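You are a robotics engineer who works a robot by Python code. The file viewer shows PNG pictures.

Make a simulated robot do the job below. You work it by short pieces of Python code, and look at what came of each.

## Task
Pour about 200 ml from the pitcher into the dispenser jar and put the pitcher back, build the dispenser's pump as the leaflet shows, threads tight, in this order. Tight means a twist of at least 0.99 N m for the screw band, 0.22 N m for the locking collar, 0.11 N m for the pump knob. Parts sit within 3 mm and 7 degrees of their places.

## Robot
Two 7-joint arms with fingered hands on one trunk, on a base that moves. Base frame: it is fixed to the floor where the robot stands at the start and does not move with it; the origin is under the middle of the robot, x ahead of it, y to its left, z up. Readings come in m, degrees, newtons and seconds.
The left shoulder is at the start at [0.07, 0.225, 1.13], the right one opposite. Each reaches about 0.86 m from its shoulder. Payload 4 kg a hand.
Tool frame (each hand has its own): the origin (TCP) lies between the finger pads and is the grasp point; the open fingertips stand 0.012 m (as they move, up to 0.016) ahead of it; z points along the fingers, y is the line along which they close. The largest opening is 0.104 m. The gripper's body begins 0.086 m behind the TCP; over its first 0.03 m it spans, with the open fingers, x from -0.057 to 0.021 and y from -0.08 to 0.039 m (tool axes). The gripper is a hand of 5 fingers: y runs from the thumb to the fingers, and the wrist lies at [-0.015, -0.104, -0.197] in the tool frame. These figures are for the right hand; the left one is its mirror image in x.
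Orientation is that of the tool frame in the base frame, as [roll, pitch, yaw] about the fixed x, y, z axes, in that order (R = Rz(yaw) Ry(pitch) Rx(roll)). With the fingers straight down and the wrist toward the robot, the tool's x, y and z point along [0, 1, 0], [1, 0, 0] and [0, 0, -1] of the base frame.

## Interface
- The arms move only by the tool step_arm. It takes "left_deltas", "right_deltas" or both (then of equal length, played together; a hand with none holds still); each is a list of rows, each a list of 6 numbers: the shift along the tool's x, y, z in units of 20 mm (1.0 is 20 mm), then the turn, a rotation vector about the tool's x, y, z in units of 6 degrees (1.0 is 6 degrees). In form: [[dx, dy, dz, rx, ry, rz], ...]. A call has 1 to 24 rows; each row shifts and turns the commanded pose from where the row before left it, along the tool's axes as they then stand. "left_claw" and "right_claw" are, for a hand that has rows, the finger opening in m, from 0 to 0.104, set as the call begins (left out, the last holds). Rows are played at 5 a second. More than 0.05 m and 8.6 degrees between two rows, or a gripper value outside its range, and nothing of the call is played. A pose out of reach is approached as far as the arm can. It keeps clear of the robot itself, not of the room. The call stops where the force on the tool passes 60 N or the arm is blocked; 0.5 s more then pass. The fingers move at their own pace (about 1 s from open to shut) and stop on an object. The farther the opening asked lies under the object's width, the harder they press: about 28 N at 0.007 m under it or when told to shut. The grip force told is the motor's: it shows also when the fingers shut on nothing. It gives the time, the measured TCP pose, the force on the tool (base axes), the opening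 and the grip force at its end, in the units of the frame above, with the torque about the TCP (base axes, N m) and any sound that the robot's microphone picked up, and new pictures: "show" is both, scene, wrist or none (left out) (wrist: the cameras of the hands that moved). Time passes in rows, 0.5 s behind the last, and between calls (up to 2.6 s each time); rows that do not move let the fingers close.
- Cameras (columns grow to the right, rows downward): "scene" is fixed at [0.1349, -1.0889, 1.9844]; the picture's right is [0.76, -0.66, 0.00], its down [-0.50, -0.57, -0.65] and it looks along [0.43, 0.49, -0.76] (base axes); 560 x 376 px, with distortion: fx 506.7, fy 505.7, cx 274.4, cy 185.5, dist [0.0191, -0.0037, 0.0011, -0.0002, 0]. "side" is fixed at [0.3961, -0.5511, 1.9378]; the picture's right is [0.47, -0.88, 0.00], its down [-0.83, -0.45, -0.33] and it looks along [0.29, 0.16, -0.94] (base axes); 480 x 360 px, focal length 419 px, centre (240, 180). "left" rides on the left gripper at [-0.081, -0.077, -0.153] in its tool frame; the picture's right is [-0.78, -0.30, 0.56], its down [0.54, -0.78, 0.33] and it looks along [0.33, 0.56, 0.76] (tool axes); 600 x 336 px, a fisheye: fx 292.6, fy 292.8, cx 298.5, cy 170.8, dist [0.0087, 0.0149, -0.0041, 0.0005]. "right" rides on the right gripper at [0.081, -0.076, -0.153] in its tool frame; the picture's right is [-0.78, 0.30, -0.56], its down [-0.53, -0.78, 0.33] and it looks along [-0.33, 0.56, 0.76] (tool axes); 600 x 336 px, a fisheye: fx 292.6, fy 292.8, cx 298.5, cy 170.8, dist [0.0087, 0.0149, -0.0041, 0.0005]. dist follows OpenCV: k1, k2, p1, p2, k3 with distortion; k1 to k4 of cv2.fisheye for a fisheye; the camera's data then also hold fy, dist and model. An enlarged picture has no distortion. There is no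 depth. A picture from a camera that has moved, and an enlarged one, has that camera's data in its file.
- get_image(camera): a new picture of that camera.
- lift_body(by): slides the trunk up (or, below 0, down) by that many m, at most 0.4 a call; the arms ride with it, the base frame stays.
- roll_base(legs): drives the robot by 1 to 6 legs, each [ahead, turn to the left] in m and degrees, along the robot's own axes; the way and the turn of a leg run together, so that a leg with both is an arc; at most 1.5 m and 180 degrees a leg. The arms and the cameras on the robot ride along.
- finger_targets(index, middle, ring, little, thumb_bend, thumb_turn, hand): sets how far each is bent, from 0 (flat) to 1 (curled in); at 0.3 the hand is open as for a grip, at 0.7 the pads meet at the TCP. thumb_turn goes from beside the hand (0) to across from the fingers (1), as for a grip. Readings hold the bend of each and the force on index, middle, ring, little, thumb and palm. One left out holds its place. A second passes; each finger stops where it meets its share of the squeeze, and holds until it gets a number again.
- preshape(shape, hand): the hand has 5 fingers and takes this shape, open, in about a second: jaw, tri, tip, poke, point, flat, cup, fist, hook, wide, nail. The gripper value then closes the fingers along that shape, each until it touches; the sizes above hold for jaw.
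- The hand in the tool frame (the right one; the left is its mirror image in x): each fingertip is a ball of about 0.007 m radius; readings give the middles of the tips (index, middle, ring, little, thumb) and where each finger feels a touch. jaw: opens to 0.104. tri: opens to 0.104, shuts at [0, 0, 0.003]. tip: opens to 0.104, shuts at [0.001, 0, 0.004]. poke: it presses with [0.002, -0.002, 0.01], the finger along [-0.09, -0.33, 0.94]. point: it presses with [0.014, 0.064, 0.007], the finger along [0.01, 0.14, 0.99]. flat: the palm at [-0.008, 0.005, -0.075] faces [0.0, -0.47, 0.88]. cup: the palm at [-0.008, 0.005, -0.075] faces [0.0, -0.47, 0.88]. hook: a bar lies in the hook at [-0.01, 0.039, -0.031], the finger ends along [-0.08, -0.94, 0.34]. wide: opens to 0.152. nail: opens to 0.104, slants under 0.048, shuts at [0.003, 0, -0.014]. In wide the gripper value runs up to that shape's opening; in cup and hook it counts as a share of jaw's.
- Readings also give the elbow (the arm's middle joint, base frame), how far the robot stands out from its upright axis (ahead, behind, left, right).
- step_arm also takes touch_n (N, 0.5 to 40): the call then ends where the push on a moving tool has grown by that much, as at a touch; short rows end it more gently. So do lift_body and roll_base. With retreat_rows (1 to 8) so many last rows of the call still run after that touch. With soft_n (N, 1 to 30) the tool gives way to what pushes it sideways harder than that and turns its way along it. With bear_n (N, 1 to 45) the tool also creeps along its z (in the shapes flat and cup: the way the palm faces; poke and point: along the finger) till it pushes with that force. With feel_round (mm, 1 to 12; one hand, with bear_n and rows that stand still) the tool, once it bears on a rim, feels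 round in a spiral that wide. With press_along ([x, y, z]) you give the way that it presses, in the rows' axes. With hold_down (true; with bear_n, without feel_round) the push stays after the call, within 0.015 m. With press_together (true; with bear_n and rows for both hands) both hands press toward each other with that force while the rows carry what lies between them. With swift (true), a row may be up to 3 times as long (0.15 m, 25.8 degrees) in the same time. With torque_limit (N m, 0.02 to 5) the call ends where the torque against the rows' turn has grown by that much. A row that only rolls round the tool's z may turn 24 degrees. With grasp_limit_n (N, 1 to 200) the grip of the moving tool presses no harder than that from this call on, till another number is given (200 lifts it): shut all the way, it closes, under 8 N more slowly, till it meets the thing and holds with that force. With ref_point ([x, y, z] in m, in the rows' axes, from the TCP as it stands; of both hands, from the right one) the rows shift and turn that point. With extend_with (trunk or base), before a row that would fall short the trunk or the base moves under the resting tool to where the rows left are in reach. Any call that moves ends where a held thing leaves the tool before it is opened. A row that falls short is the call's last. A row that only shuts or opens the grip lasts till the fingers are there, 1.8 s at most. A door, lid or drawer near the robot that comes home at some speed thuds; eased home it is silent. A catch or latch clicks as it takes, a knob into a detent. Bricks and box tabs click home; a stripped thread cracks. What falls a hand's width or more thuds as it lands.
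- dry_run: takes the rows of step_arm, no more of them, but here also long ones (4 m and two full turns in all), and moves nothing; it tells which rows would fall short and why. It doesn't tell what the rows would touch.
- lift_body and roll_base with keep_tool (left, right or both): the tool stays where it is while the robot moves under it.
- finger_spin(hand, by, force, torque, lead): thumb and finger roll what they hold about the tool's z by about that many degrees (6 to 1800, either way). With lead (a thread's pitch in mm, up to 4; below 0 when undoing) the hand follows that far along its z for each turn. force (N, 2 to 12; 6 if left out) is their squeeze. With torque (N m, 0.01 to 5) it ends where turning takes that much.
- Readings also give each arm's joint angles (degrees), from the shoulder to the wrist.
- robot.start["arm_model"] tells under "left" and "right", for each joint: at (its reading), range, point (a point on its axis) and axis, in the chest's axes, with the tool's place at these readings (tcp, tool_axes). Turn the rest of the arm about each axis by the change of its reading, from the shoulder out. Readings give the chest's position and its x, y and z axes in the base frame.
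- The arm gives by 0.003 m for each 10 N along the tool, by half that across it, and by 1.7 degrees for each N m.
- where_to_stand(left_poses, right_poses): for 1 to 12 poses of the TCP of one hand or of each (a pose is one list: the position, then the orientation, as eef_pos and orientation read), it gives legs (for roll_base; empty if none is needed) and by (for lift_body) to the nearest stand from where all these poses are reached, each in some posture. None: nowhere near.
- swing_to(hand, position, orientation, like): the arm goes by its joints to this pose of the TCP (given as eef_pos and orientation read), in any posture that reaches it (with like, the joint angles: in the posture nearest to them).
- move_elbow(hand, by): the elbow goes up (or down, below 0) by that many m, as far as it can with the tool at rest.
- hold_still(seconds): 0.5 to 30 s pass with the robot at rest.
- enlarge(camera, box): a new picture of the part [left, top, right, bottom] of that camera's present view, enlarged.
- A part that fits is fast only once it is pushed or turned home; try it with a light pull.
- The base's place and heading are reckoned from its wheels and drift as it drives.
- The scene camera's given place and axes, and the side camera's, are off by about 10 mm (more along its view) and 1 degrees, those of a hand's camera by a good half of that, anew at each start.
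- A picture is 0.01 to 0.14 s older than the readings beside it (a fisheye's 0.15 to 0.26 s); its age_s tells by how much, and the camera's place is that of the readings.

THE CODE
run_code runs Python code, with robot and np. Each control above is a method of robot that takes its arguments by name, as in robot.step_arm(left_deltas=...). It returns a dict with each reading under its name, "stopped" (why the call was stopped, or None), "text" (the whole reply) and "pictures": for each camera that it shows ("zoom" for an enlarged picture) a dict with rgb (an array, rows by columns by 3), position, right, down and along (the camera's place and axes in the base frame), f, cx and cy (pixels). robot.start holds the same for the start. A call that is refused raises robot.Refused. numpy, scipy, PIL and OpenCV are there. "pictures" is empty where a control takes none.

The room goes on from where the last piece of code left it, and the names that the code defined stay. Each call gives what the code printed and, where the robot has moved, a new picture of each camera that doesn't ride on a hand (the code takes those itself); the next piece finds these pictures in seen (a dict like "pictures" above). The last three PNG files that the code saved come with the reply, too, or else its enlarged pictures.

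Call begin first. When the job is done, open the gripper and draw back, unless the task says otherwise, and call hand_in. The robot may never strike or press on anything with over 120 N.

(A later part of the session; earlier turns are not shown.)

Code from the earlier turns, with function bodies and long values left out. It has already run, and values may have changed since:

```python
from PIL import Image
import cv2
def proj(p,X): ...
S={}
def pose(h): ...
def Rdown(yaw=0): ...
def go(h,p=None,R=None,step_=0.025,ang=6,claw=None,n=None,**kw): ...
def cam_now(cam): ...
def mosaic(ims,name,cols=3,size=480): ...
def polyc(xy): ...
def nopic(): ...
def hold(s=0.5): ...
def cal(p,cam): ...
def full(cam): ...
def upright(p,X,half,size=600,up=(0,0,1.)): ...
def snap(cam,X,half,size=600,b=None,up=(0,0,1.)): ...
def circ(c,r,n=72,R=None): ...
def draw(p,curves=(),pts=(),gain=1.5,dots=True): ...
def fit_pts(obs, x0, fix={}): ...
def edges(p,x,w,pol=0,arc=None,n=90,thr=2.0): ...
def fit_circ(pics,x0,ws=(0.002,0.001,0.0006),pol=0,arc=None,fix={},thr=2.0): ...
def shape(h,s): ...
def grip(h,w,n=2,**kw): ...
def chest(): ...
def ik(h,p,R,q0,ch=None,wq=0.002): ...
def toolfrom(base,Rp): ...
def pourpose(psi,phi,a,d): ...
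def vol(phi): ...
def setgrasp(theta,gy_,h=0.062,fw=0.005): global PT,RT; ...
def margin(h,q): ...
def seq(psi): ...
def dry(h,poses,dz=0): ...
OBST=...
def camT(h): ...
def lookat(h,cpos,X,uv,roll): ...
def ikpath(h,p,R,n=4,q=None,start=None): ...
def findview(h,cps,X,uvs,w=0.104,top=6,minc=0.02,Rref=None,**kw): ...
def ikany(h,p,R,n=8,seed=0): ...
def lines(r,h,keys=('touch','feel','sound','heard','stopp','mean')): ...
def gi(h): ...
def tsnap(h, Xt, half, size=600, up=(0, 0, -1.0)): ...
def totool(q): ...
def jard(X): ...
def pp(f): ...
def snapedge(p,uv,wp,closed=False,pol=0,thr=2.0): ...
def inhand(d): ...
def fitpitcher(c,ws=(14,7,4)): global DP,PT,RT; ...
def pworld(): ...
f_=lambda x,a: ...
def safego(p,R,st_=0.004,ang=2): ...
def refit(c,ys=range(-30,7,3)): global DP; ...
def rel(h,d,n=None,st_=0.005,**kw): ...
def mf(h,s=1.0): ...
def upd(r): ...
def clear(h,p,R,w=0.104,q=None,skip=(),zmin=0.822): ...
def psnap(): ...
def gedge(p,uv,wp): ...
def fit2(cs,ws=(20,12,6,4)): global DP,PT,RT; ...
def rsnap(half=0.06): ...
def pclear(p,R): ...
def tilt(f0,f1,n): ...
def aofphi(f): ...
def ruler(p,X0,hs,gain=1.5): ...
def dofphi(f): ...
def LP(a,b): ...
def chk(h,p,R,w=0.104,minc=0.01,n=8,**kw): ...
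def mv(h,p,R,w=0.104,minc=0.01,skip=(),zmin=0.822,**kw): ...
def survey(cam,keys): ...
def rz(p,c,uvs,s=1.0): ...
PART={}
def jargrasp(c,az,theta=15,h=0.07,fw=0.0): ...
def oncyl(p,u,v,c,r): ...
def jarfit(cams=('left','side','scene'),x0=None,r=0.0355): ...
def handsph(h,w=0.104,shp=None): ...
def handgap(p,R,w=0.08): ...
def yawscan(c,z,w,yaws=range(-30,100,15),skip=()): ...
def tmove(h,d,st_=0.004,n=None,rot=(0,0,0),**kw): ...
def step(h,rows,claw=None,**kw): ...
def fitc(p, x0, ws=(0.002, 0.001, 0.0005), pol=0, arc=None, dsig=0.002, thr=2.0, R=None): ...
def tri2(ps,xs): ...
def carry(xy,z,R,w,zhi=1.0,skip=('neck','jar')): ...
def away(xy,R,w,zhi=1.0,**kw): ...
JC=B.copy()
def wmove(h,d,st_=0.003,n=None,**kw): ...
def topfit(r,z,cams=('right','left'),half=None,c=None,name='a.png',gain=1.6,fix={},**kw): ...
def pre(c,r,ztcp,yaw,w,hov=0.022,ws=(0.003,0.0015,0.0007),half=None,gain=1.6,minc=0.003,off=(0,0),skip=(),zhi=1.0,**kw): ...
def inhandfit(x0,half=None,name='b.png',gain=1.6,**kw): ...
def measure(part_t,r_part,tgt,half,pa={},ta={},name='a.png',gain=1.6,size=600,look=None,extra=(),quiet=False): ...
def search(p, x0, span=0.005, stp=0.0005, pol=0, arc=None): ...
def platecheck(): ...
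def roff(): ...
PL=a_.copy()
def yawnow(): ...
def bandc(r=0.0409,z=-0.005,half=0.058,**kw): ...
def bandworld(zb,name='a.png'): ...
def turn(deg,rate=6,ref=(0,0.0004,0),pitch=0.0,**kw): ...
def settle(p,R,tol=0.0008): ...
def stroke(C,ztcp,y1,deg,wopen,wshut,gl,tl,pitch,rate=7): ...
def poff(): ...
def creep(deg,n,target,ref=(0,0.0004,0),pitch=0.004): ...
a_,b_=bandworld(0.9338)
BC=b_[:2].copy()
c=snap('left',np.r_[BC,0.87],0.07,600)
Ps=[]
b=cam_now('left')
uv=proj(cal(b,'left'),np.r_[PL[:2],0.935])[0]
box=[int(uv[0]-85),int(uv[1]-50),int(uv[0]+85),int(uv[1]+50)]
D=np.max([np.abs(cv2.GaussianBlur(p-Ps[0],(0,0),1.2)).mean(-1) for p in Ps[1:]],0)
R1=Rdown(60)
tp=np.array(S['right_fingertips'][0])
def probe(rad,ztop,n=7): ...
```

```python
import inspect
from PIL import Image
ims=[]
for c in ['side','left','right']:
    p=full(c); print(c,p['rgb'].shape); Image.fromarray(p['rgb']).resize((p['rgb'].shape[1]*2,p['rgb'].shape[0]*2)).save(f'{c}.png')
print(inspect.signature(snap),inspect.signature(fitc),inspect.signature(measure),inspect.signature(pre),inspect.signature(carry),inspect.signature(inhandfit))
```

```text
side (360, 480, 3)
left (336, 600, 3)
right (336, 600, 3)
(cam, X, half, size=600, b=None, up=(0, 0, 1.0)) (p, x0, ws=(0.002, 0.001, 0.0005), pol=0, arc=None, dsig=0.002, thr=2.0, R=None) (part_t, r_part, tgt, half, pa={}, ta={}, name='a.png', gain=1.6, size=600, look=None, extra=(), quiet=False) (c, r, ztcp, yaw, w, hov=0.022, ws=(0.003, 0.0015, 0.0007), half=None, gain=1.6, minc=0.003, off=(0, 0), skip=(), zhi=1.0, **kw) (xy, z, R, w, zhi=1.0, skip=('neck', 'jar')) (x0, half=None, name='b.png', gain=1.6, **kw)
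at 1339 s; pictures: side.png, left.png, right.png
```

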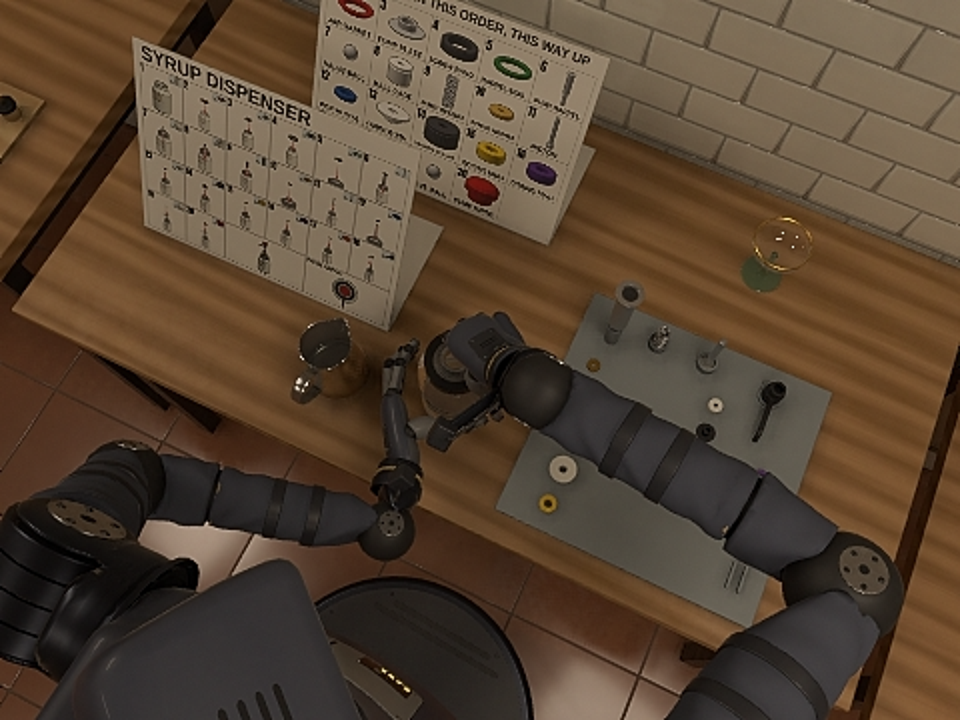

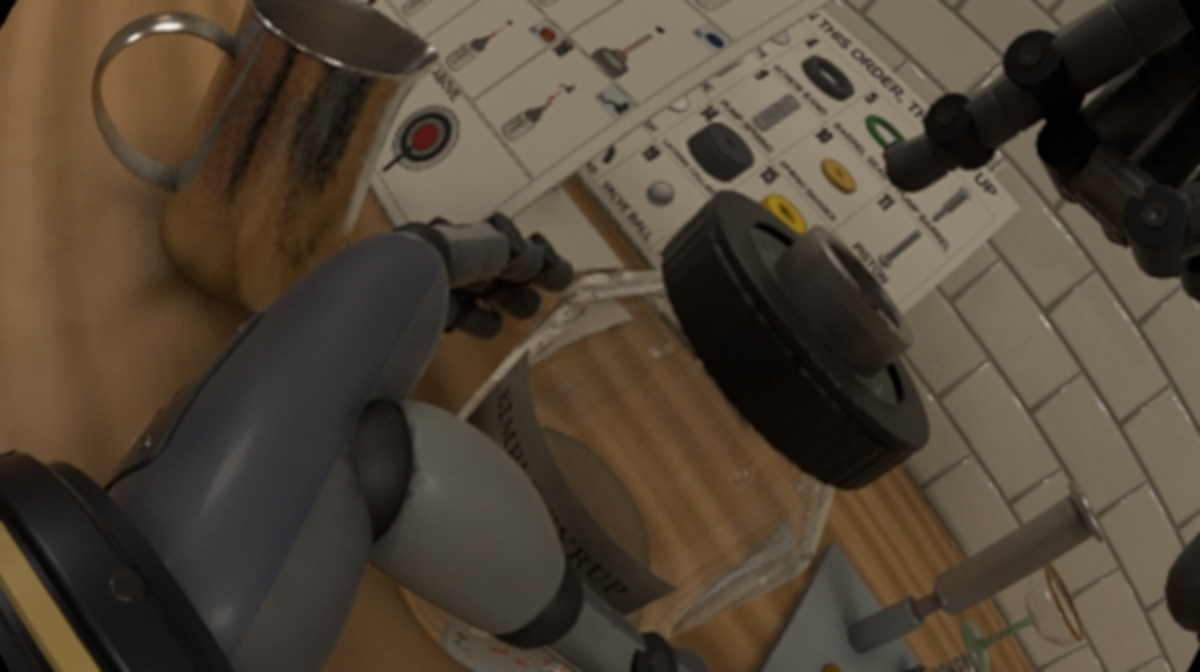

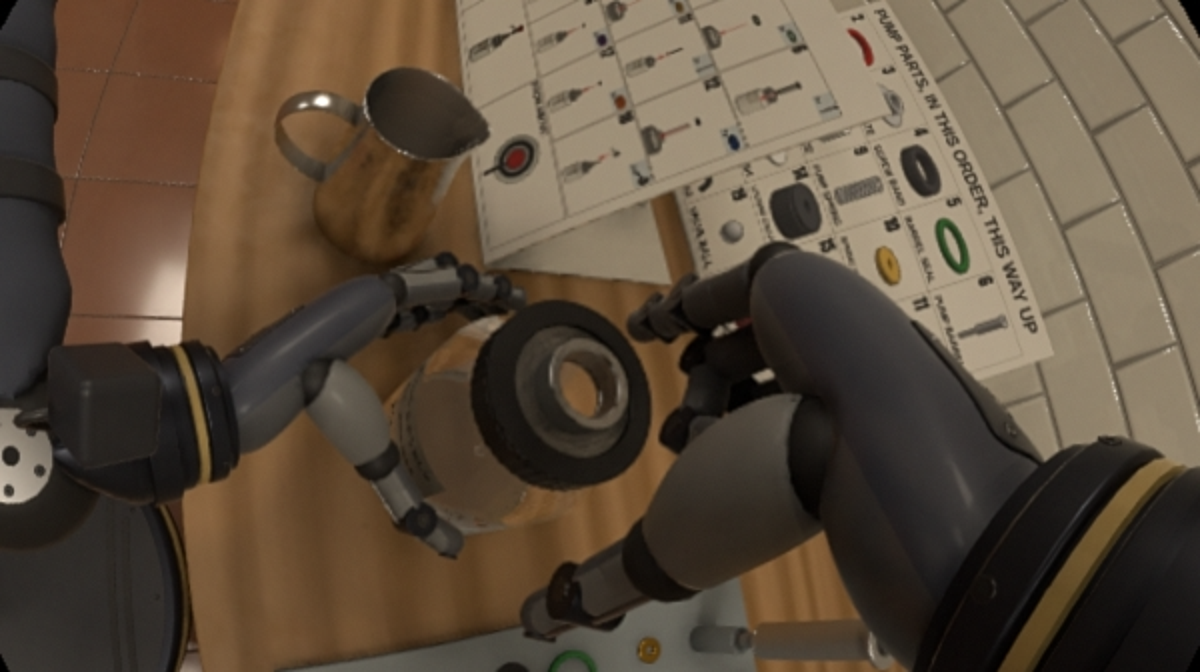

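```python
R=Rdown(75);go('right',np.r_[BC[:2],0.985],R,0.01,6);shape('right','jaw');hold(0.8)
a,b=bandworld(0.9338)
BC=b.copy();PL[:2]=a[:2]
p,Rl=pose('left');print('jar in left tool',Rl.T@(np.r_[b[:2],p[2]]-p))
print({k:v for k,v in OBST.items() if k in('jar','neck')},JC)
```

```text
R boss (array([ 0.6958, -0.3679,  0.9457,  0.0183]), 0.12, 45) band (array([ 0.697 , -0.3663,  0.9333,  0.0409]), 0.05, 86) 
L boss (array([ 0.6957, -0.3674,  0.9451,  0.019 ]), 0.09, 74) band (array([ 0.6973, -0.367 ,  0.9342,  0.041 ]), 0.06, 39) 
band below boss top mm 10.9
jar in left tool [-0.0016 -0.0059  0.006 ]
{'jar': (np.float64(0.6942812865223701), np.float64(-0.3547904818690585), 0.052, 0.9), 'neck': (np.float64(0.6942812865223701), np.float64(-0.3547904818690585), 0.037, 0.946)} [ 0.6943 -0.3548  0.9256]
at 1343 s; pictures: scene, side, a.png
```

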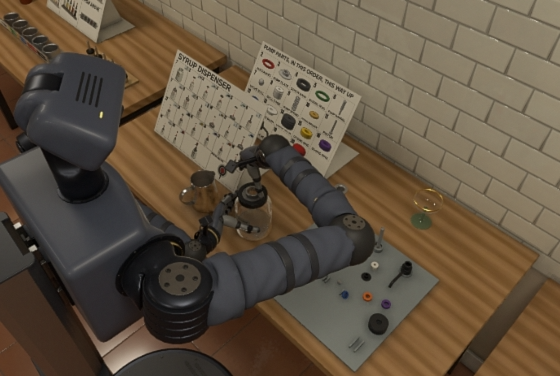

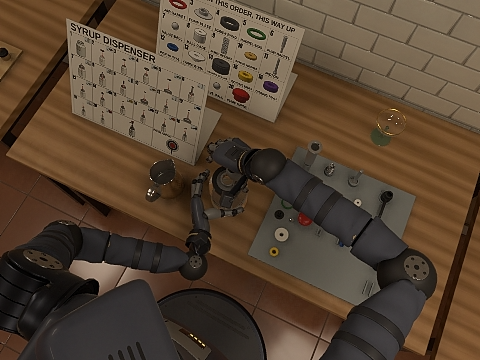

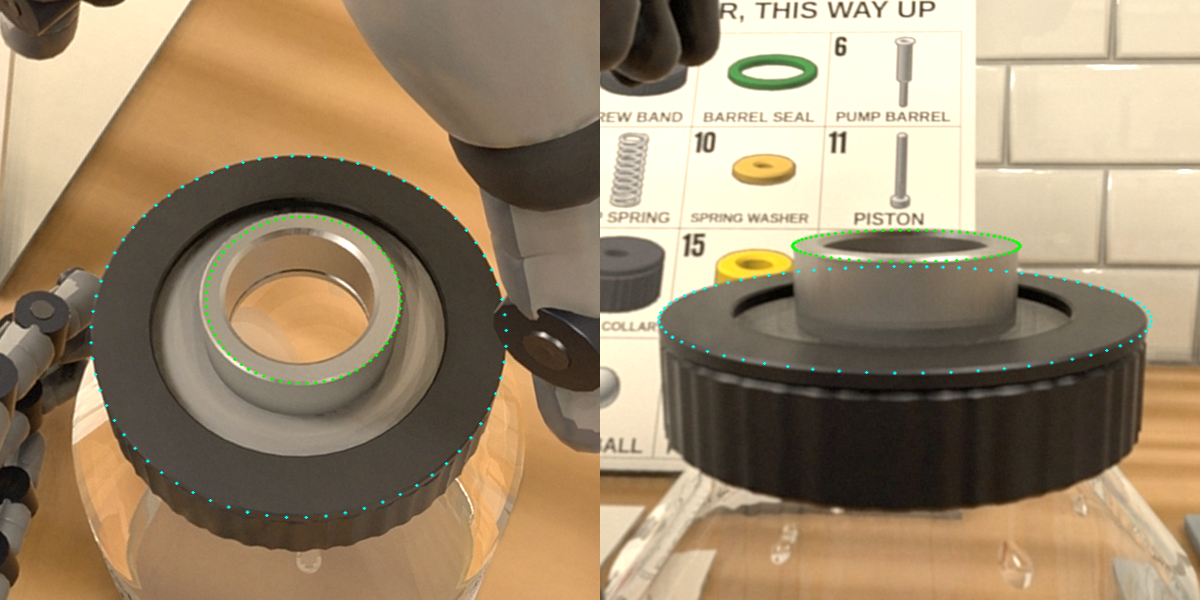

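```python
JC=np.r_[0.6972,-0.3667,0.9256];OBST['jar']=(JC[0],JC[1],0.052,0.9);OBST['neck']=(JC[0],JC[1],0.037,0.946)
tmove('left',[0,-0.005,0.0],0.002);hold(0.5)
def jarxy():
    q=snap('right',np.r_[BC[:2],0.94],0.058,500)
    b=fitc(q,search(q,np.r_[BC[:2],0.9335,0.0409],0.006),ws=(0.0012,0.0006),dsig=0.0003);return b
def lrep(): print('L w',S['left_gripper_width'],'gf',S['left_grasp_force'],'ff',S['left_finger forces'],'F',S['left_wrist_force'],'M',S['left_moment'],'\n   tips',S['left_fingertips'],{k:v for k,v in S.items() if 'touch' in k and 'left' in k})
for gl in (6,14,200):
    grip('left',0.085,4,grasp_limit_n=gl);hold(1.0);lrep();print(gl,jarxy())
hold(3);lrep();print(jarxy())
print(S['text'])
```

```text
L w 0.091 gf 6.0 ff [3.1, 4.3, 2.3, 0.0, 7.6, 0.0] F [-1.4, 2.8, 0.1] M [0.07, 0.02, -0.09] 
   tips [[-0.0067, 0.054, 0.0031], [0.0104, 0.0532, 0.0032], [0.0262, 0.0524, -0.0001], [0.0428, 0.0477, -0.0141], [-0.0004, -0.0587, 0.0018]] {'left_touch': [[-0.0071, 0.0491, 0.0009], [0.0102, 0.0474, 0.004], [0.027, 0.0469, -0.0001], None, [-0.0009, -0.0524, 0.0026]]}
6 (array([ 0.697 , -0.367 ,  0.9334,  0.0409]), 0.03, 83)
L w 0.094 gf 14.2 ff [8.5, 6.8, 3.1, 0.1, 18.0, 0.0] F [-2.3, 1.8, 0.9] M [0.09, 0.0, -0.09] 
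   tips [[-0.0067, 0.054, 0.0031], [0.0121, 0.0537, 0.0042], [0.0284, 0.0533, 0.0003], [0.0428, 0.0477, -0.0141], [-0.0004, -0.0587, 0.0018]] {'left_touch': [[-0.0064, 0.0494, -0.0004], [0.0107, 0.0493, 0.0043], [0.0272, 0.0484, 0.0019], None, [-0.0027, -0.0467, -0.0145]]}
14 (array([ 0.6973, -0.3672,  0.9334,  0.0409]), 0.05, 81)
L w 0.0988 gf 27.7 ff [15.3, 10.0, 4.9, 0.0, 29.4, 0.0] F [-3.0, 0.5, -0.6] M [0.12, -0.04, -0.02] 
   tips [[-0.0065, 0.0542, 0.0041], [0.0108, 0.0524, 0.0038], [0.0265, 0.0527, 0.0004], [0.0428, 0.0477, -0.0141], [0.0, -0.0575, 0.0025]] {'left_touch': [[-0.0079, 0.0488, -0.0002], [0.0108, 0.0489, 0.0038], [0.0259, 0.0482, 0.0006], None, [-0.0003, -0.0514, -0.0025]]}
200 (array([ 0.6973, -0.3673,  0.9334,  0.0409]), 0.04, 84)
L w 0.0988 gf 28.1 ff [14.8, 10.4, 5.0, 0.0, 28.7, 0.0] F [-2.7, 1.2, 0.8] M [0.14, -0.06, 0.02] 
   tips [[-0.0065, 0.0542, 0.0041], [0.0108, 0.0524, 0.0038], [0.0281, 0.0518, 0.0001], [0.0428, 0.0477, -0.0141], [0.0, -0.0575, 0.0025]] {'left_touch': [[-0.0057, 0.049, 0.0005], [0.0105, 0.0492, 0.0047], [0.0276, 0.0463, 0.0011], None, [-0.0013, -0.0508, -0.0035]]}
(array([ 0.6974, -0.3673,  0.9335,  0.0409]), 0.05, 81)
clock: 1353.5
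left_eef_pos: [0.6888, -0.362, 0.8543]
left_orientation: [177.4, 75.5, 157.9]
left_wrist_force: [-2.7, 1.2, 0.8]
left_mean force: [-2.67, 1.28, 0.13]
left_moment: [0.14, -0.06, 0.02]
left_gripper_width: 0.0988
left_grasp_force: 28.1
left_shape: wide
left_bend: [0.34, 0.35, 0.36, 0.42, 0.33, 0.98]
left_finger forces: [14.8, 10.4, 5.0, 0.0, 28.7, 0.0]
left_fingertips: [[-0.0065, 0.0542, 0.0041], [0.0108, 0.0524, 0.0038], [0.0281, 0.0518, 0.0001], [0.0428, 0.0477, -0.0141], [0.0, -0.0575, 0.0025]]
left_touch: [[-0.0057, 0.049, 0.0005], [0.0105, 0.0492, 0.0047], [0.0276, 0.0463, 0.0011], -, [-0.0013, -0.0508, -0.0035]]
left_joint angles: [13.9, 27.0, -75.8, 97.1, 121.4, 86.9, 5.3]
left_elbow: [0.3687, -0.1194, 0.9862]
right_eef_pos: [0.6972, -0.366, 0.9856]
right_orientation: [179.7, -0.4, 165.0]
right_wrist_force: [0.1, 0.6, 1.1]
right_mean force: [0.07, -0.02, -0.05]
right_moment: [0.0, -0.02, 0.0]
right_gripper_width: 0.1031
right_grasp_force: 0.1
right_shape: jaw
right_bend: [0.31, 0.3, 0.3, 0.31, 0.3, 0.97]
right_finger forces: [0.0, 0.1, 0.0, 0.0, 0.0, 0.1]
right_fingertips: [[0.006, 0.0573, 0.0034], [-0.0112, 0.0586, 0.0038], [-0.0271, 0.0599, 0.0015], [-0.0434, 0.056, -0.0182], [0.0001, -0.0597, 0.0019]]
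right_joint angles: [79.3, 15.1, -94.1, 93.4, 76.3, -46.6, 5.4]
right_elbow: [0.6064, -0.7696, 1.2189]
trunk travel left (down, up): [-0.774, 0.166]
robot x, y, heading: [0.2182, -0.4732, -0.2]
stands out: [0.542, 0.27, 0.428, 0.351]
chest position: [0.2213, -0.4756, 1.2795]
chest axes: [[1.0, -0.0052, 0.0003], [0.0052, 1.0, -0.0002], [-0.0003, 0.0002, 1.0]]
at 1354 s; pictures: scene, side, 1424_zoom.png, 1428_zoom.png, 1431_zoom.png
```

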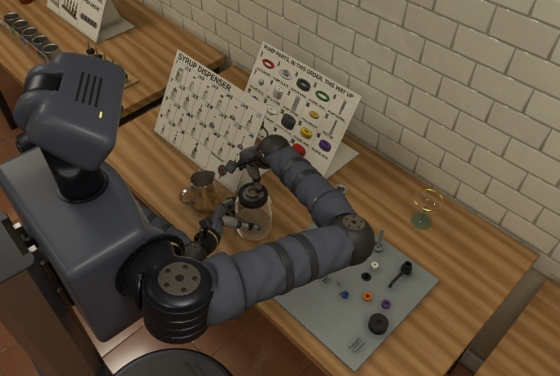

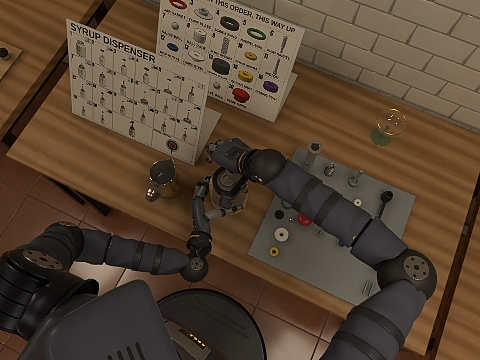

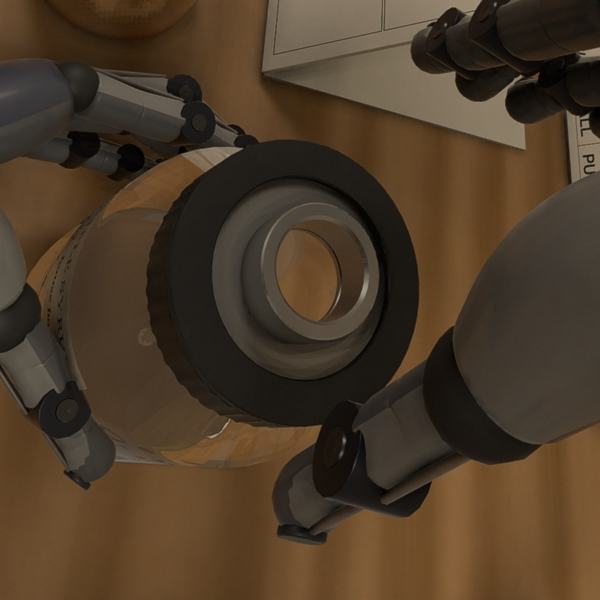

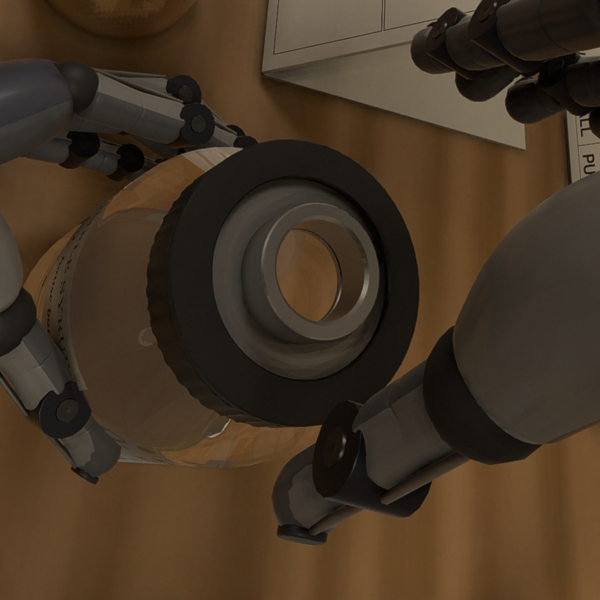

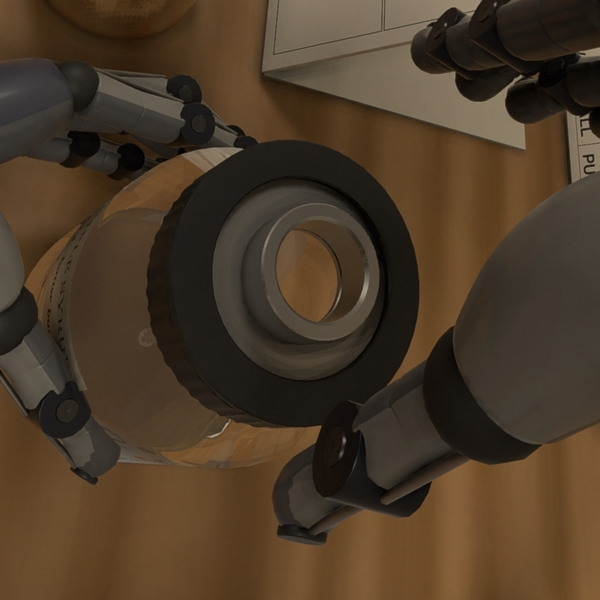

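```python
BC=np.array([0.6974,-0.3673,0.9335,0.0409])
def rrep(): print('yaw %.1f'%yawnow(),'z %.4f'%S['right_eef_pos'][2],'w',S['right_gripper_width'],'gf',S['right_grasp_force'],'ff',S['right_finger forces'],'F',S['right_wrist_force'],'M',S['right_moment'],'| LM',S['left_moment'],'Lff',S['left_finger forces'])
REF=np.array([-0.005,0.0004,0])
R1=Rdown(88);tp=np.r_[BC[:2],0.926]-R1@REF
go('right',tp+[0,0,0.04],R1,0.01,5);settle(tp+[0,0,0.03],R1)
r=go('right',tp,R1,0.004,touch_n=4);settle(tp,R1);rrep()
grip('right',0.071,4,grasp_limit_n=8);hold(0.6);rrep();print(S.get('right_touch'))
grip('right',0.071,4,grasp_limit_n=200);hold(0.6);rrep();print(S.get('right_touch'),S['right_fingertips'])
q=snap('right',np.r_[BC[:2],0.93],0.07,600);c=snap('left',np.r_[BC[:2],0.93],0.07,600)
mosaic([draw(q,gain=2),draw(c,gain=2)],'a.png',2,600)
```

```text
yaw 87.7 z 0.9266 w 0.1031 gf 0.0 ff [0.0, 0.0, 0.0, 0.0, 0.0, 0.0] F [0.0, 0.1, -0.2] M [0.0, -0.04, 0.01] | LM [0.18, -0.03, 0.02] Lff [14.0, 10.2, 5.1, 0.1, 27.3, 0.0]
yaw 87.7 z 0.9261 w 0.0749 gf 8.0 ff [3.1, 2.8, 0.7, 0.1, 7.0, 0.0] F [0.0, 0.1, 0.4] M [0.0, -0.02, 0.0] | LM [0.16, 0.03, 0.09] Lff [13.4, 10.3, 4.7, 0.0, 26.2, 0.0]
[[0.0053, 0.0386, 0.0038], [-0.0106, 0.0398, 0.0034], [-0.0245, 0.0359, 0.0005], None, [0.0005, -0.0397, 0.003]]
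yaw 87.7 z 0.9265 w 0.0758 gf 18.9 ff [8.4, 5.9, 1.8, 0.0, 18.9, 0.1] F [-1.4, -3.0, 0.0] M [0.01, -0.04, 0.02] | LM [0.11, 0.02, 0.04] Lff [13.6, 10.4, 4.6, 0.0, 26.0, 0.0]
[[0.0047, 0.0395, 0.006], [-0.0104, 0.04, 0.0038], [-0.0246, 0.0361, 0.0002], None, [0.0003, -0.0404, 0.0028]] [[0.0061, 0.0432, 0.005], [-0.0108, 0.0454, 0.004], [-0.0284, 0.0397, -0.0003], [-0.0413, 0.0413, -0.0123], [0.0011, -0.0442, 0.0032]]
at 1366 s; pictures: scene, side, a.png
```

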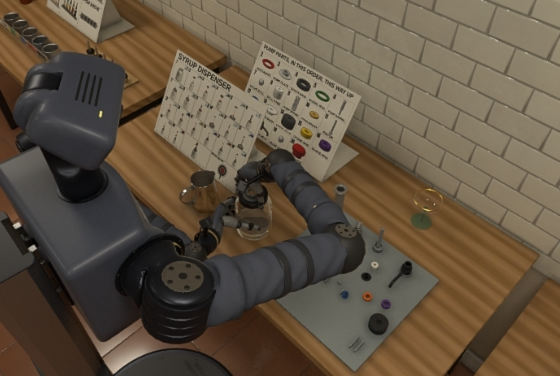

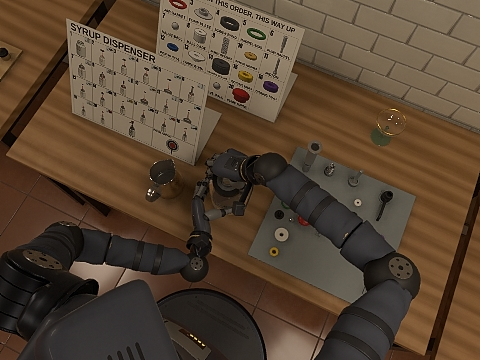

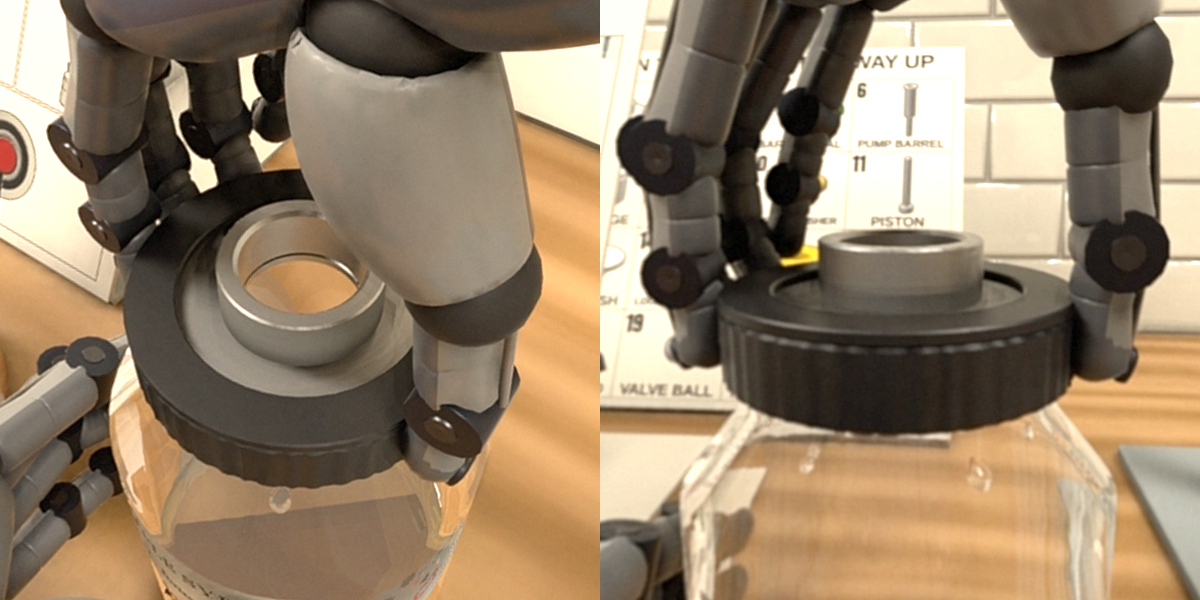

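```python
grip('right',0.066,3);hold(0.6);rrep()
Z=[0,0,0,0,0,0]
def twist(deg,n,target,pitch=0.004,rows=2):
    for i in range(n):
        r=step('right',[[0,0,pitch*deg/rows/360/0.02,0,0,deg/rows/6]]*rows,ref_point=list(map(float,REF)));rrep()
        if S['right_moment'][2]>=target or r['stopped'] or sum(S['right_finger forces'])<0.8*S['right_grasp_force'] or np.linalg.norm(S['right_wrist_force'])>12: break
twist(4,10,1.15)
```

```text
yaw 87.7 z 0.9265 w 0.0749 gf 28.0 ff [13.3, 7.6, 3.3, 0.0, 26.5, 0.0] F [-0.7, -1.7, 0.0] M [0.0, -0.01, 0.0] | LM [0.11, 0.02, 0.02] Lff [14.0, 10.4, 4.9, 0.0, 26.5, 0.0]
yaw 84.6 z 0.9286 w 0.075 gf 27.9 ff [11.9, 8.4, 3.8, 0.0, 27.3, 0.0] F [-2.2, -2.8, 0.0] M [0.0, 0.02, 0.28] | LM [0.07, 0.03, -0.14] Lff [14.1, 10.3, 4.9, 0.0, 26.5, 0.0]
yaw 81.0 z 0.9284 w 0.075 gf 28.4 ff [12.9, 8.9, 3.6, 0.1, 27.0, 0.1] F [-2.2, -1.9, -0.9] M [-0.08, 0.02, 0.5] | LM [0.09, -0.02, -0.42] Lff [14.0, 10.3, 5.1, 0.0, 27.0, 0.0]
yaw 77.0 z 0.9277 w 0.0747 gf 27.8 ff [12.4, 8.6, 2.2, 0.0, 26.8, 0.1] F [-0.4, -4.3, -0.9] M [0.01, 0.03, 0.7] | LM [0.06, 0.01, -0.62] Lff [13.5, 10.5, 5.0, 0.0, 27.3, 0.0]
yaw 73.5 z 0.9276 w 0.0731 gf 28.0 ff [12.7, 7.8, 2.5, 0.0, 26.0, 0.0] F [-0.3, -5.1, -0.7] M [-0.01, 0.07, 0.86] | LM [0.01, 0.0, -0.69] Lff [13.4, 10.9, 4.4, 0.0, 27.4, 0.0]
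yaw 69.8 z 0.9276 w 0.073 gf 28.0 ff [13.4, 8.1, 2.5, 0.1, 26.3, 0.1] F [-1.8, -4.4, 1.9] M [0.03, 0.04, 0.97] | LM [0.02, 0.04, -0.8] Lff [13.2, 10.7, 4.2, 0.0, 27.5, 0.0]
yaw 66.0 z 0.9278 w 0.0731 gf 28.5 ff [13.8, 8.2, 2.5, 0.0, 25.9, 0.0] F [0.6, -3.5, 0.1] M [-0.04, 0.02, 1.17] | LM [0.08, -0.03, -0.96] Lff [13.4, 10.3, 4.0, 0.0, 28.3, 0.1]
at 1372 s; pictures: scene, side
```

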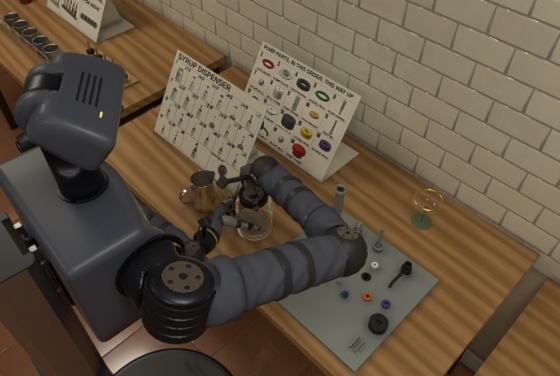

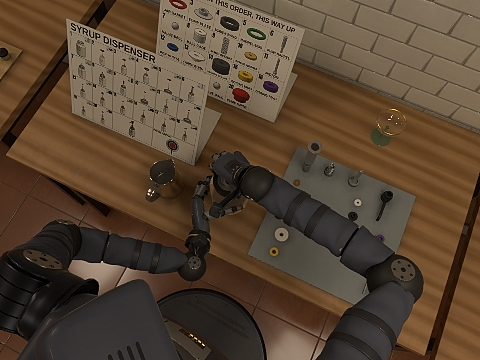

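```python
m=[]
for i in range(3): hold(0.5);m.append([S['right_moment'][2],S['left_moment'][2]])
print(np.mean(m,0),S['right_mean force']);rrep()
if np.mean(m,0)[0]<1.2:
    twist(2.5,2,1.22,rows=1)
    m=[]
    for i in range(3): hold(0.5);m.append([S['right_moment'][2],S['left_moment'][2]])
    print(np.mean(m,0),S['right_mean force']);rrep()
print([l for l in S['text'].split('\n') if 'sound' in l or 'heard' in l])
```

```text
[ 1.1767 -0.9933] [-0.11, -4.36, -0.14]
yaw 66.1 z 0.9278 w 0.0724 gf 26.7 ff [15.0, 7.6, 2.8, 0.0, 25.5, 0.0] F [0.1, -3.7, -0.4] M [0.03, 0.03, 1.18] | LM [0.05, -0.05, -1.01] Lff [13.5, 10.3, 4.1, 0.1, 28.2, 0.1]
yaw 63.9 z 0.9278 w 0.0724 gf 26.2 ff [14.9, 7.6, 2.8, 0.0, 25.6, 0.0] F [-0.4, -4.8, -0.5] M [-0.04, 0.03, 1.27] | LM [0.09, -0.04, -1.08] Lff [13.3, 10.2, 3.8, 0.0, 28.4, 0.0]
[ 1.25   -1.0833] [-0.76, -4.4, -0.25]
yaw 63.7 z 0.9278 w 0.0724 gf 26.5 ff [14.2, 7.4, 2.6, 0.0, 25.4, 0.0] F [-0.5, -4.1, -0.4] M [-0.02, 0.02, 1.27] | LM [0.16, -0.04, -1.09] Lff [13.2, 10.1, 3.8, 0.1, 27.1, 0.0]
[]
at 1376 s; pictures: scene, side
```

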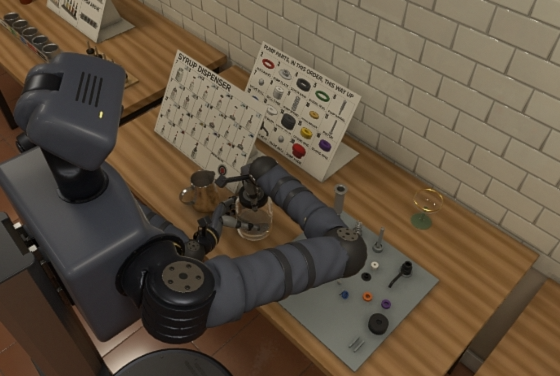

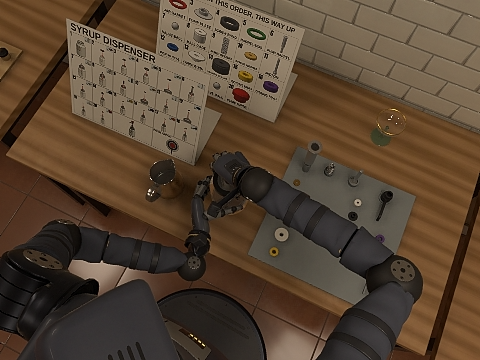

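```python
for i in range(8):
    step('right',[[0,0,0,0,0,-2/6]],ref_point=list(map(float,REF)));rrep()
    if S['right_moment'][2]<0.25: break
grip('right',0.104,3);rrep()
wmove('right',[0,0,0.055],0.008,touch_n=5);hold(0.8)
a,b=bandworld(0.9336);lrep()
```

```text
yaw 65.5 z 0.9262 w 0.0727 gf 26.9 ff [13.6, 7.1, 2.3, 0.0, 24.5, 0.1] F [-0.3, -5.6, -0.5] M [-0.02, 0.01, 1.11] | LM [0.12, -0.07, -1.09] Lff [13.1, 10.0, 3.8, 0.1, 27.2, 0.1]
yaw 67.2 z 0.9262 w 0.0727 gf 25.8 ff [13.9, 6.9, 2.7, 0.1, 23.2, 0.0] F [0.9, -4.4, -0.9] M [-0.03, 0.03, 0.98] | LM [0.19, -0.06, -1.0] Lff [13.0, 10.1, 3.9, 0.0, 27.1, 0.0]
yaw 68.8 z 0.9272 w 0.0726 gf 26.4 ff [14.6, 6.8, 2.7, 0.1, 23.4, 0.1] F [1.4, -2.5, -0.6] M [-0.04, 0.03, 0.72] | LM [0.2, -0.09, -0.81] Lff [12.9, 10.1, 3.9, 0.0, 26.4, 0.1]
yaw 70.0 z 0.9270 w 0.0723 gf 24.5 ff [13.2, 7.5, 3.0, 0.0, 22.7, 0.1] F [2.5, -2.6, -0.4] M [-0.03, 0.05, 0.4] | LM [0.31, -0.11, -0.52] Lff [13.2, 10.2, 4.0, 0.0, 25.6, 0.0]
yaw 71.8 z 0.9274 w 0.0718 gf 22.9 ff [12.9, 7.5, 3.4, 0.1, 23.6, 0.0] F [2.1, -2.2, -0.8] M [-0.18, 0.11, 0.15] | LM [0.22, -0.07, -0.27] Lff [13.3, 10.2, 4.2, 0.0, 25.1, 0.1]
yaw 71.6 z 0.9273 w 0.0981 gf 0.1 ff [0.0, 0.0, 0.0, 0.0, 0.1, 0.2] F [-0.4, -0.8, -0.3] M [0.02, 0.0, 0.01] | LM [0.17, 0.0, -0.1] Lff [12.9, 10.5, 4.7, 0.0, 25.2, 0.0]
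R boss (array([ 0.6999, -0.3702,  0.946 ,  0.0183]), 0.25, 41) band (array([ 0.7008, -0.3689,  0.9334,  0.0409]), 0.04, 82) 
L boss (array([ 0.6998, -0.3692,  0.9451,  0.019 ]), 0.09, 71) band (array([ 0.7011, -0.3686,  0.9341,  0.041 ]), 0.06, 49) 
band below boss top mm 11.0
L w 0.0988 gf 28.0 ff [12.9, 10.4, 4.9, 0.0, 25.0, 0.0] F [-0.3, 3.1, -1.0] M [0.2, -0.03, -0.05] 
   tips [[-0.0056, 0.0521, 0.0037], [0.0104, 0.0524, 0.0051], [0.0269, 0.051, 0.0013], [0.0428, 0.0477, -0.0141], [-0.0001, -0.0582, 0.002]] {'left_touch': [[-0.0062, 0.0478, 0.0012], [0.0118, 0.0478, 0.0048], [0.0273, 0.0469, 0.0026], None, [-0.0006, -0.0529, -0.0004]]}
at 1388 s; pictures: scene, side, a.png
```

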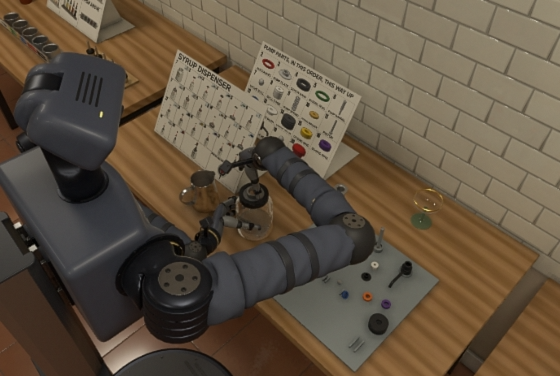

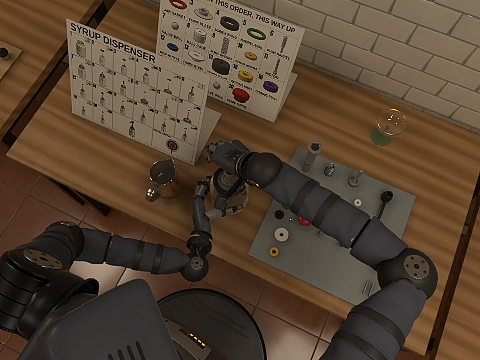

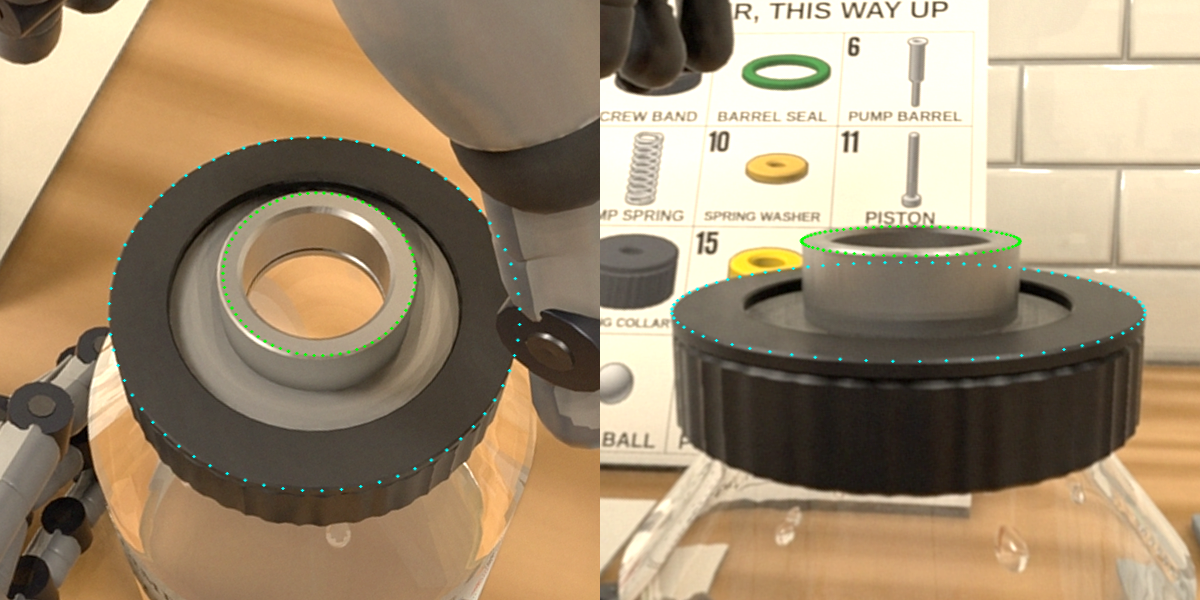

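```python
grip('left',0.085,2,grasp_limit_n=10);grip('left',0.128,3);hold(0.7);lrep()
b=jarxy();print(b)
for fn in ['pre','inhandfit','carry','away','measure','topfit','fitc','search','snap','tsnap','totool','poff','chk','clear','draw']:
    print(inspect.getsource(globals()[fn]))
print(OBST);print(PART)
```

```text
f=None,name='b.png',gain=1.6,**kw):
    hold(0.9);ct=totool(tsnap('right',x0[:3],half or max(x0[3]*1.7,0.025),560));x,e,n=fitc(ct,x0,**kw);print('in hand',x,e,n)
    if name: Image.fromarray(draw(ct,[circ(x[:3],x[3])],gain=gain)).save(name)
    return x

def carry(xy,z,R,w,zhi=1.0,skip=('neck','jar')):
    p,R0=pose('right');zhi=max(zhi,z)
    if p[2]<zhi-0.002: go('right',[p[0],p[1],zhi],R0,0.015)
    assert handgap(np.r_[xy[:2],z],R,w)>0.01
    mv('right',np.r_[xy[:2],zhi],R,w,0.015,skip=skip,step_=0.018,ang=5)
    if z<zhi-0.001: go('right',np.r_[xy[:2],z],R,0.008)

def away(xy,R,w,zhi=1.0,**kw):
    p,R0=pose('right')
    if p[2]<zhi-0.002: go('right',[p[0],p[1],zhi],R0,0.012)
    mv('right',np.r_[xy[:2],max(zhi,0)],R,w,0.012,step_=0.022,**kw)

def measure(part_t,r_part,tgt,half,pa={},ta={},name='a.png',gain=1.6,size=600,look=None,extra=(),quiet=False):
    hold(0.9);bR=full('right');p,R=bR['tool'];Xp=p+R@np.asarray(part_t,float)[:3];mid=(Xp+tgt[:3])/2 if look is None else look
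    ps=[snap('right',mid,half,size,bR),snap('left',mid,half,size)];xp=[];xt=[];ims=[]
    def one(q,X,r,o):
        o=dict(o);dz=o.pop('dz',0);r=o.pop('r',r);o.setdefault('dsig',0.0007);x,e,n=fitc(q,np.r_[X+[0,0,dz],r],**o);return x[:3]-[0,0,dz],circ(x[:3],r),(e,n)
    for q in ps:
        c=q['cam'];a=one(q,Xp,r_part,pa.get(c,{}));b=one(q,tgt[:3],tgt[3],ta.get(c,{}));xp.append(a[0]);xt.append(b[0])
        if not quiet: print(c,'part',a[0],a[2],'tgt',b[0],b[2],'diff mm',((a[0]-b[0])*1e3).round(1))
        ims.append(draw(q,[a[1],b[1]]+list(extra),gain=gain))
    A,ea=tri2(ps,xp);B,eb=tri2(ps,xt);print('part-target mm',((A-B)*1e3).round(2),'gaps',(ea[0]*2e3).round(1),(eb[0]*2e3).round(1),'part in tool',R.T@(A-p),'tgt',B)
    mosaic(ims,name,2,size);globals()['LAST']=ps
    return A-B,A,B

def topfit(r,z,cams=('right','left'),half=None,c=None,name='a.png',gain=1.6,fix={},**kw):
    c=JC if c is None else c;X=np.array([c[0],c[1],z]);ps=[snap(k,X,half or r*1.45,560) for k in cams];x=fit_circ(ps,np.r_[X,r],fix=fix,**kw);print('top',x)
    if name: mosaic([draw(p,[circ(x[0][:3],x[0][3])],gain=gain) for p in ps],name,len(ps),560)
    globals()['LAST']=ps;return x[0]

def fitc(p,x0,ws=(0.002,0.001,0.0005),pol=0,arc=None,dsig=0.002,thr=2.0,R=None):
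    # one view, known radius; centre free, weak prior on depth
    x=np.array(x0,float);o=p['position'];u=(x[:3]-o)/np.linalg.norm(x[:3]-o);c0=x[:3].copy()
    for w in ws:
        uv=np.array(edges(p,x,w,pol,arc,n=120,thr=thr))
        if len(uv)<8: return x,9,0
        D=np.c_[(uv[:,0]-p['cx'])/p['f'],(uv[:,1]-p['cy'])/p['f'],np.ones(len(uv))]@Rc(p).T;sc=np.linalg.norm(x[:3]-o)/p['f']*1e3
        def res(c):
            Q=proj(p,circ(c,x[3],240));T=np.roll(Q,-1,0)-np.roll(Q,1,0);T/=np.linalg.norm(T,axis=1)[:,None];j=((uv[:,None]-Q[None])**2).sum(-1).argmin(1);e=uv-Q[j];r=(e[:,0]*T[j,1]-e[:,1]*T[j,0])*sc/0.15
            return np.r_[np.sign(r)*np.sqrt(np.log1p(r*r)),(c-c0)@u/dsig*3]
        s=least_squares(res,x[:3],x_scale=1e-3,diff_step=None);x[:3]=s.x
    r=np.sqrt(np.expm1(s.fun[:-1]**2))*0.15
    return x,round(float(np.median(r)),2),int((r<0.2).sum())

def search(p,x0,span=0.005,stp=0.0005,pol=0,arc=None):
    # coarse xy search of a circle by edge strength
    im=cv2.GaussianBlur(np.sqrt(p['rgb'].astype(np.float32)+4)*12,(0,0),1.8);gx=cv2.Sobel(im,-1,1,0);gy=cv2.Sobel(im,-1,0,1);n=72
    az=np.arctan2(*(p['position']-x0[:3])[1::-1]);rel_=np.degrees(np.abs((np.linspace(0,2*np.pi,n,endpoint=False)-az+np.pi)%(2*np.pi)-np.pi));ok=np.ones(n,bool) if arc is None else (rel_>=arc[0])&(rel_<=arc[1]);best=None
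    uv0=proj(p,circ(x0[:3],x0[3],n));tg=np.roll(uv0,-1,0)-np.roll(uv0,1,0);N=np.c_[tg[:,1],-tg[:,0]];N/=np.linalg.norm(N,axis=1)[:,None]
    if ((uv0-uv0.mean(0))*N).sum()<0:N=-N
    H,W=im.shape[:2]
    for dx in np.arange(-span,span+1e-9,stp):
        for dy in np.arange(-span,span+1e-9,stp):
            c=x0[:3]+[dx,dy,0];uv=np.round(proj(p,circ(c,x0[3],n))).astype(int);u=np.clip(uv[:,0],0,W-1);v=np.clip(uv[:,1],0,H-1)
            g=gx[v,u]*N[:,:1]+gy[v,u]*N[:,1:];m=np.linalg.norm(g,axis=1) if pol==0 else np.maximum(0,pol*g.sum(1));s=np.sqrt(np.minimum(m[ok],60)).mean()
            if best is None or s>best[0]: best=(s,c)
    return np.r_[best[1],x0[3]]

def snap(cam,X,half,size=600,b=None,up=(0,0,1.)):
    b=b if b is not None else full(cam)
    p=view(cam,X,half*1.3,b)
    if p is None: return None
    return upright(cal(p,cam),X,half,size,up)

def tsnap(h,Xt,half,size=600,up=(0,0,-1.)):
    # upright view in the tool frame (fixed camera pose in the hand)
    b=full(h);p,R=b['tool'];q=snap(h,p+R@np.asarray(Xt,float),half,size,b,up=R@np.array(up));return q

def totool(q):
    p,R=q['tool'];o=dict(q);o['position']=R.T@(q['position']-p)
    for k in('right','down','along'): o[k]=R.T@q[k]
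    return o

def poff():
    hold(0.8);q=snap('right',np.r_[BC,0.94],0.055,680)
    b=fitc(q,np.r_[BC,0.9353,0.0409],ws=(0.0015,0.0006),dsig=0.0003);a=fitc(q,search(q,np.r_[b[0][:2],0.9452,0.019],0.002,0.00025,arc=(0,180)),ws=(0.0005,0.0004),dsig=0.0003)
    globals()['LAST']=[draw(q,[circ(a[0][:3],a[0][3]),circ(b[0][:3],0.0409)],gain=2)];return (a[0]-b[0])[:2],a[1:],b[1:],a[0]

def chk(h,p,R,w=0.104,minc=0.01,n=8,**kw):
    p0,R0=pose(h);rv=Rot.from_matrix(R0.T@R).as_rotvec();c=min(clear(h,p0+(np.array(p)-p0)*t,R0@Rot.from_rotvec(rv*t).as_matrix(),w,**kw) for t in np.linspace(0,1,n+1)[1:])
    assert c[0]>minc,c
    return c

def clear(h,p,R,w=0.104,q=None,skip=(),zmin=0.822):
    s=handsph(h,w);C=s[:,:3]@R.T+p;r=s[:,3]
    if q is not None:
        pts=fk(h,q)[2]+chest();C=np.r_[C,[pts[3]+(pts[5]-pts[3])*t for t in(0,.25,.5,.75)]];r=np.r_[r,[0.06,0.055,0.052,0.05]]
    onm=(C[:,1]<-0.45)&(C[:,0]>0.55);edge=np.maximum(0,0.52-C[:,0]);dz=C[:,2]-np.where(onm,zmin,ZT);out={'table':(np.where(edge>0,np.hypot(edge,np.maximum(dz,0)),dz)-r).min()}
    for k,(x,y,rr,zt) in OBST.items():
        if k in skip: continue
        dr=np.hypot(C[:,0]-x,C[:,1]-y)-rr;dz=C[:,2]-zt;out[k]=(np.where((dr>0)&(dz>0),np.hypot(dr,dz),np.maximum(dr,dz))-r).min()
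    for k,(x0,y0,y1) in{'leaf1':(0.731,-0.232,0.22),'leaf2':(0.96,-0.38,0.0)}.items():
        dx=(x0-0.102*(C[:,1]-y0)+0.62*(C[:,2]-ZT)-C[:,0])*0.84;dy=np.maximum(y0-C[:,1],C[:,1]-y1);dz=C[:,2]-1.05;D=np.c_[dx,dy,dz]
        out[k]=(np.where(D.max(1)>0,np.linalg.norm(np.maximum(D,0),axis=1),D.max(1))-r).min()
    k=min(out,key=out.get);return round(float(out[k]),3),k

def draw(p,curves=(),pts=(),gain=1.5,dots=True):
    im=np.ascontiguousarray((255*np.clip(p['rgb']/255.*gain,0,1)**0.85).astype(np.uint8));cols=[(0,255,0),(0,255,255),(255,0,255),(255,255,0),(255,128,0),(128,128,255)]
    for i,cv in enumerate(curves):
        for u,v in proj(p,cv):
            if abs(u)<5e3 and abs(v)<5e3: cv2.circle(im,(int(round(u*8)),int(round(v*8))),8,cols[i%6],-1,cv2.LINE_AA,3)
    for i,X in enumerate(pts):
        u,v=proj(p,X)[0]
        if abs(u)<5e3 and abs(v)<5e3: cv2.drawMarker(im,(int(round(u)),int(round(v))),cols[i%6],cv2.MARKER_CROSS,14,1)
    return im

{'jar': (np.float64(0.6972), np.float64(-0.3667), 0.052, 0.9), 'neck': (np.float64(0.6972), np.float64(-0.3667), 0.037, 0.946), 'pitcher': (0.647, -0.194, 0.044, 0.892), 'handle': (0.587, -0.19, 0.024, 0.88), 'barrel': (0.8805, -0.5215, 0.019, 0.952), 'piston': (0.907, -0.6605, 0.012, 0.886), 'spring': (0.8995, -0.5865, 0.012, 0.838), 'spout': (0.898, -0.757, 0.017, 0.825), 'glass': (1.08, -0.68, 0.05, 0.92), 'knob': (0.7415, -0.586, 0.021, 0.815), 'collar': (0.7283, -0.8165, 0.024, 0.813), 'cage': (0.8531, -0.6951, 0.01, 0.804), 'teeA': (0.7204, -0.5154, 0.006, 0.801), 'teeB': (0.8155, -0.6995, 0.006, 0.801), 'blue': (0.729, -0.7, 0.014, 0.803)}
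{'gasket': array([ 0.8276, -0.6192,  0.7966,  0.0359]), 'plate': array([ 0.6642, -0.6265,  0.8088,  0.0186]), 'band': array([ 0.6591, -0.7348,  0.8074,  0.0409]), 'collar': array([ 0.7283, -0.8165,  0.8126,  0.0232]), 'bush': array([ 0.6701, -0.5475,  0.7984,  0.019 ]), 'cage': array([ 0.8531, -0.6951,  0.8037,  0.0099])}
at 1391 s; pictures: scene, side, 1491_zoom.png
```

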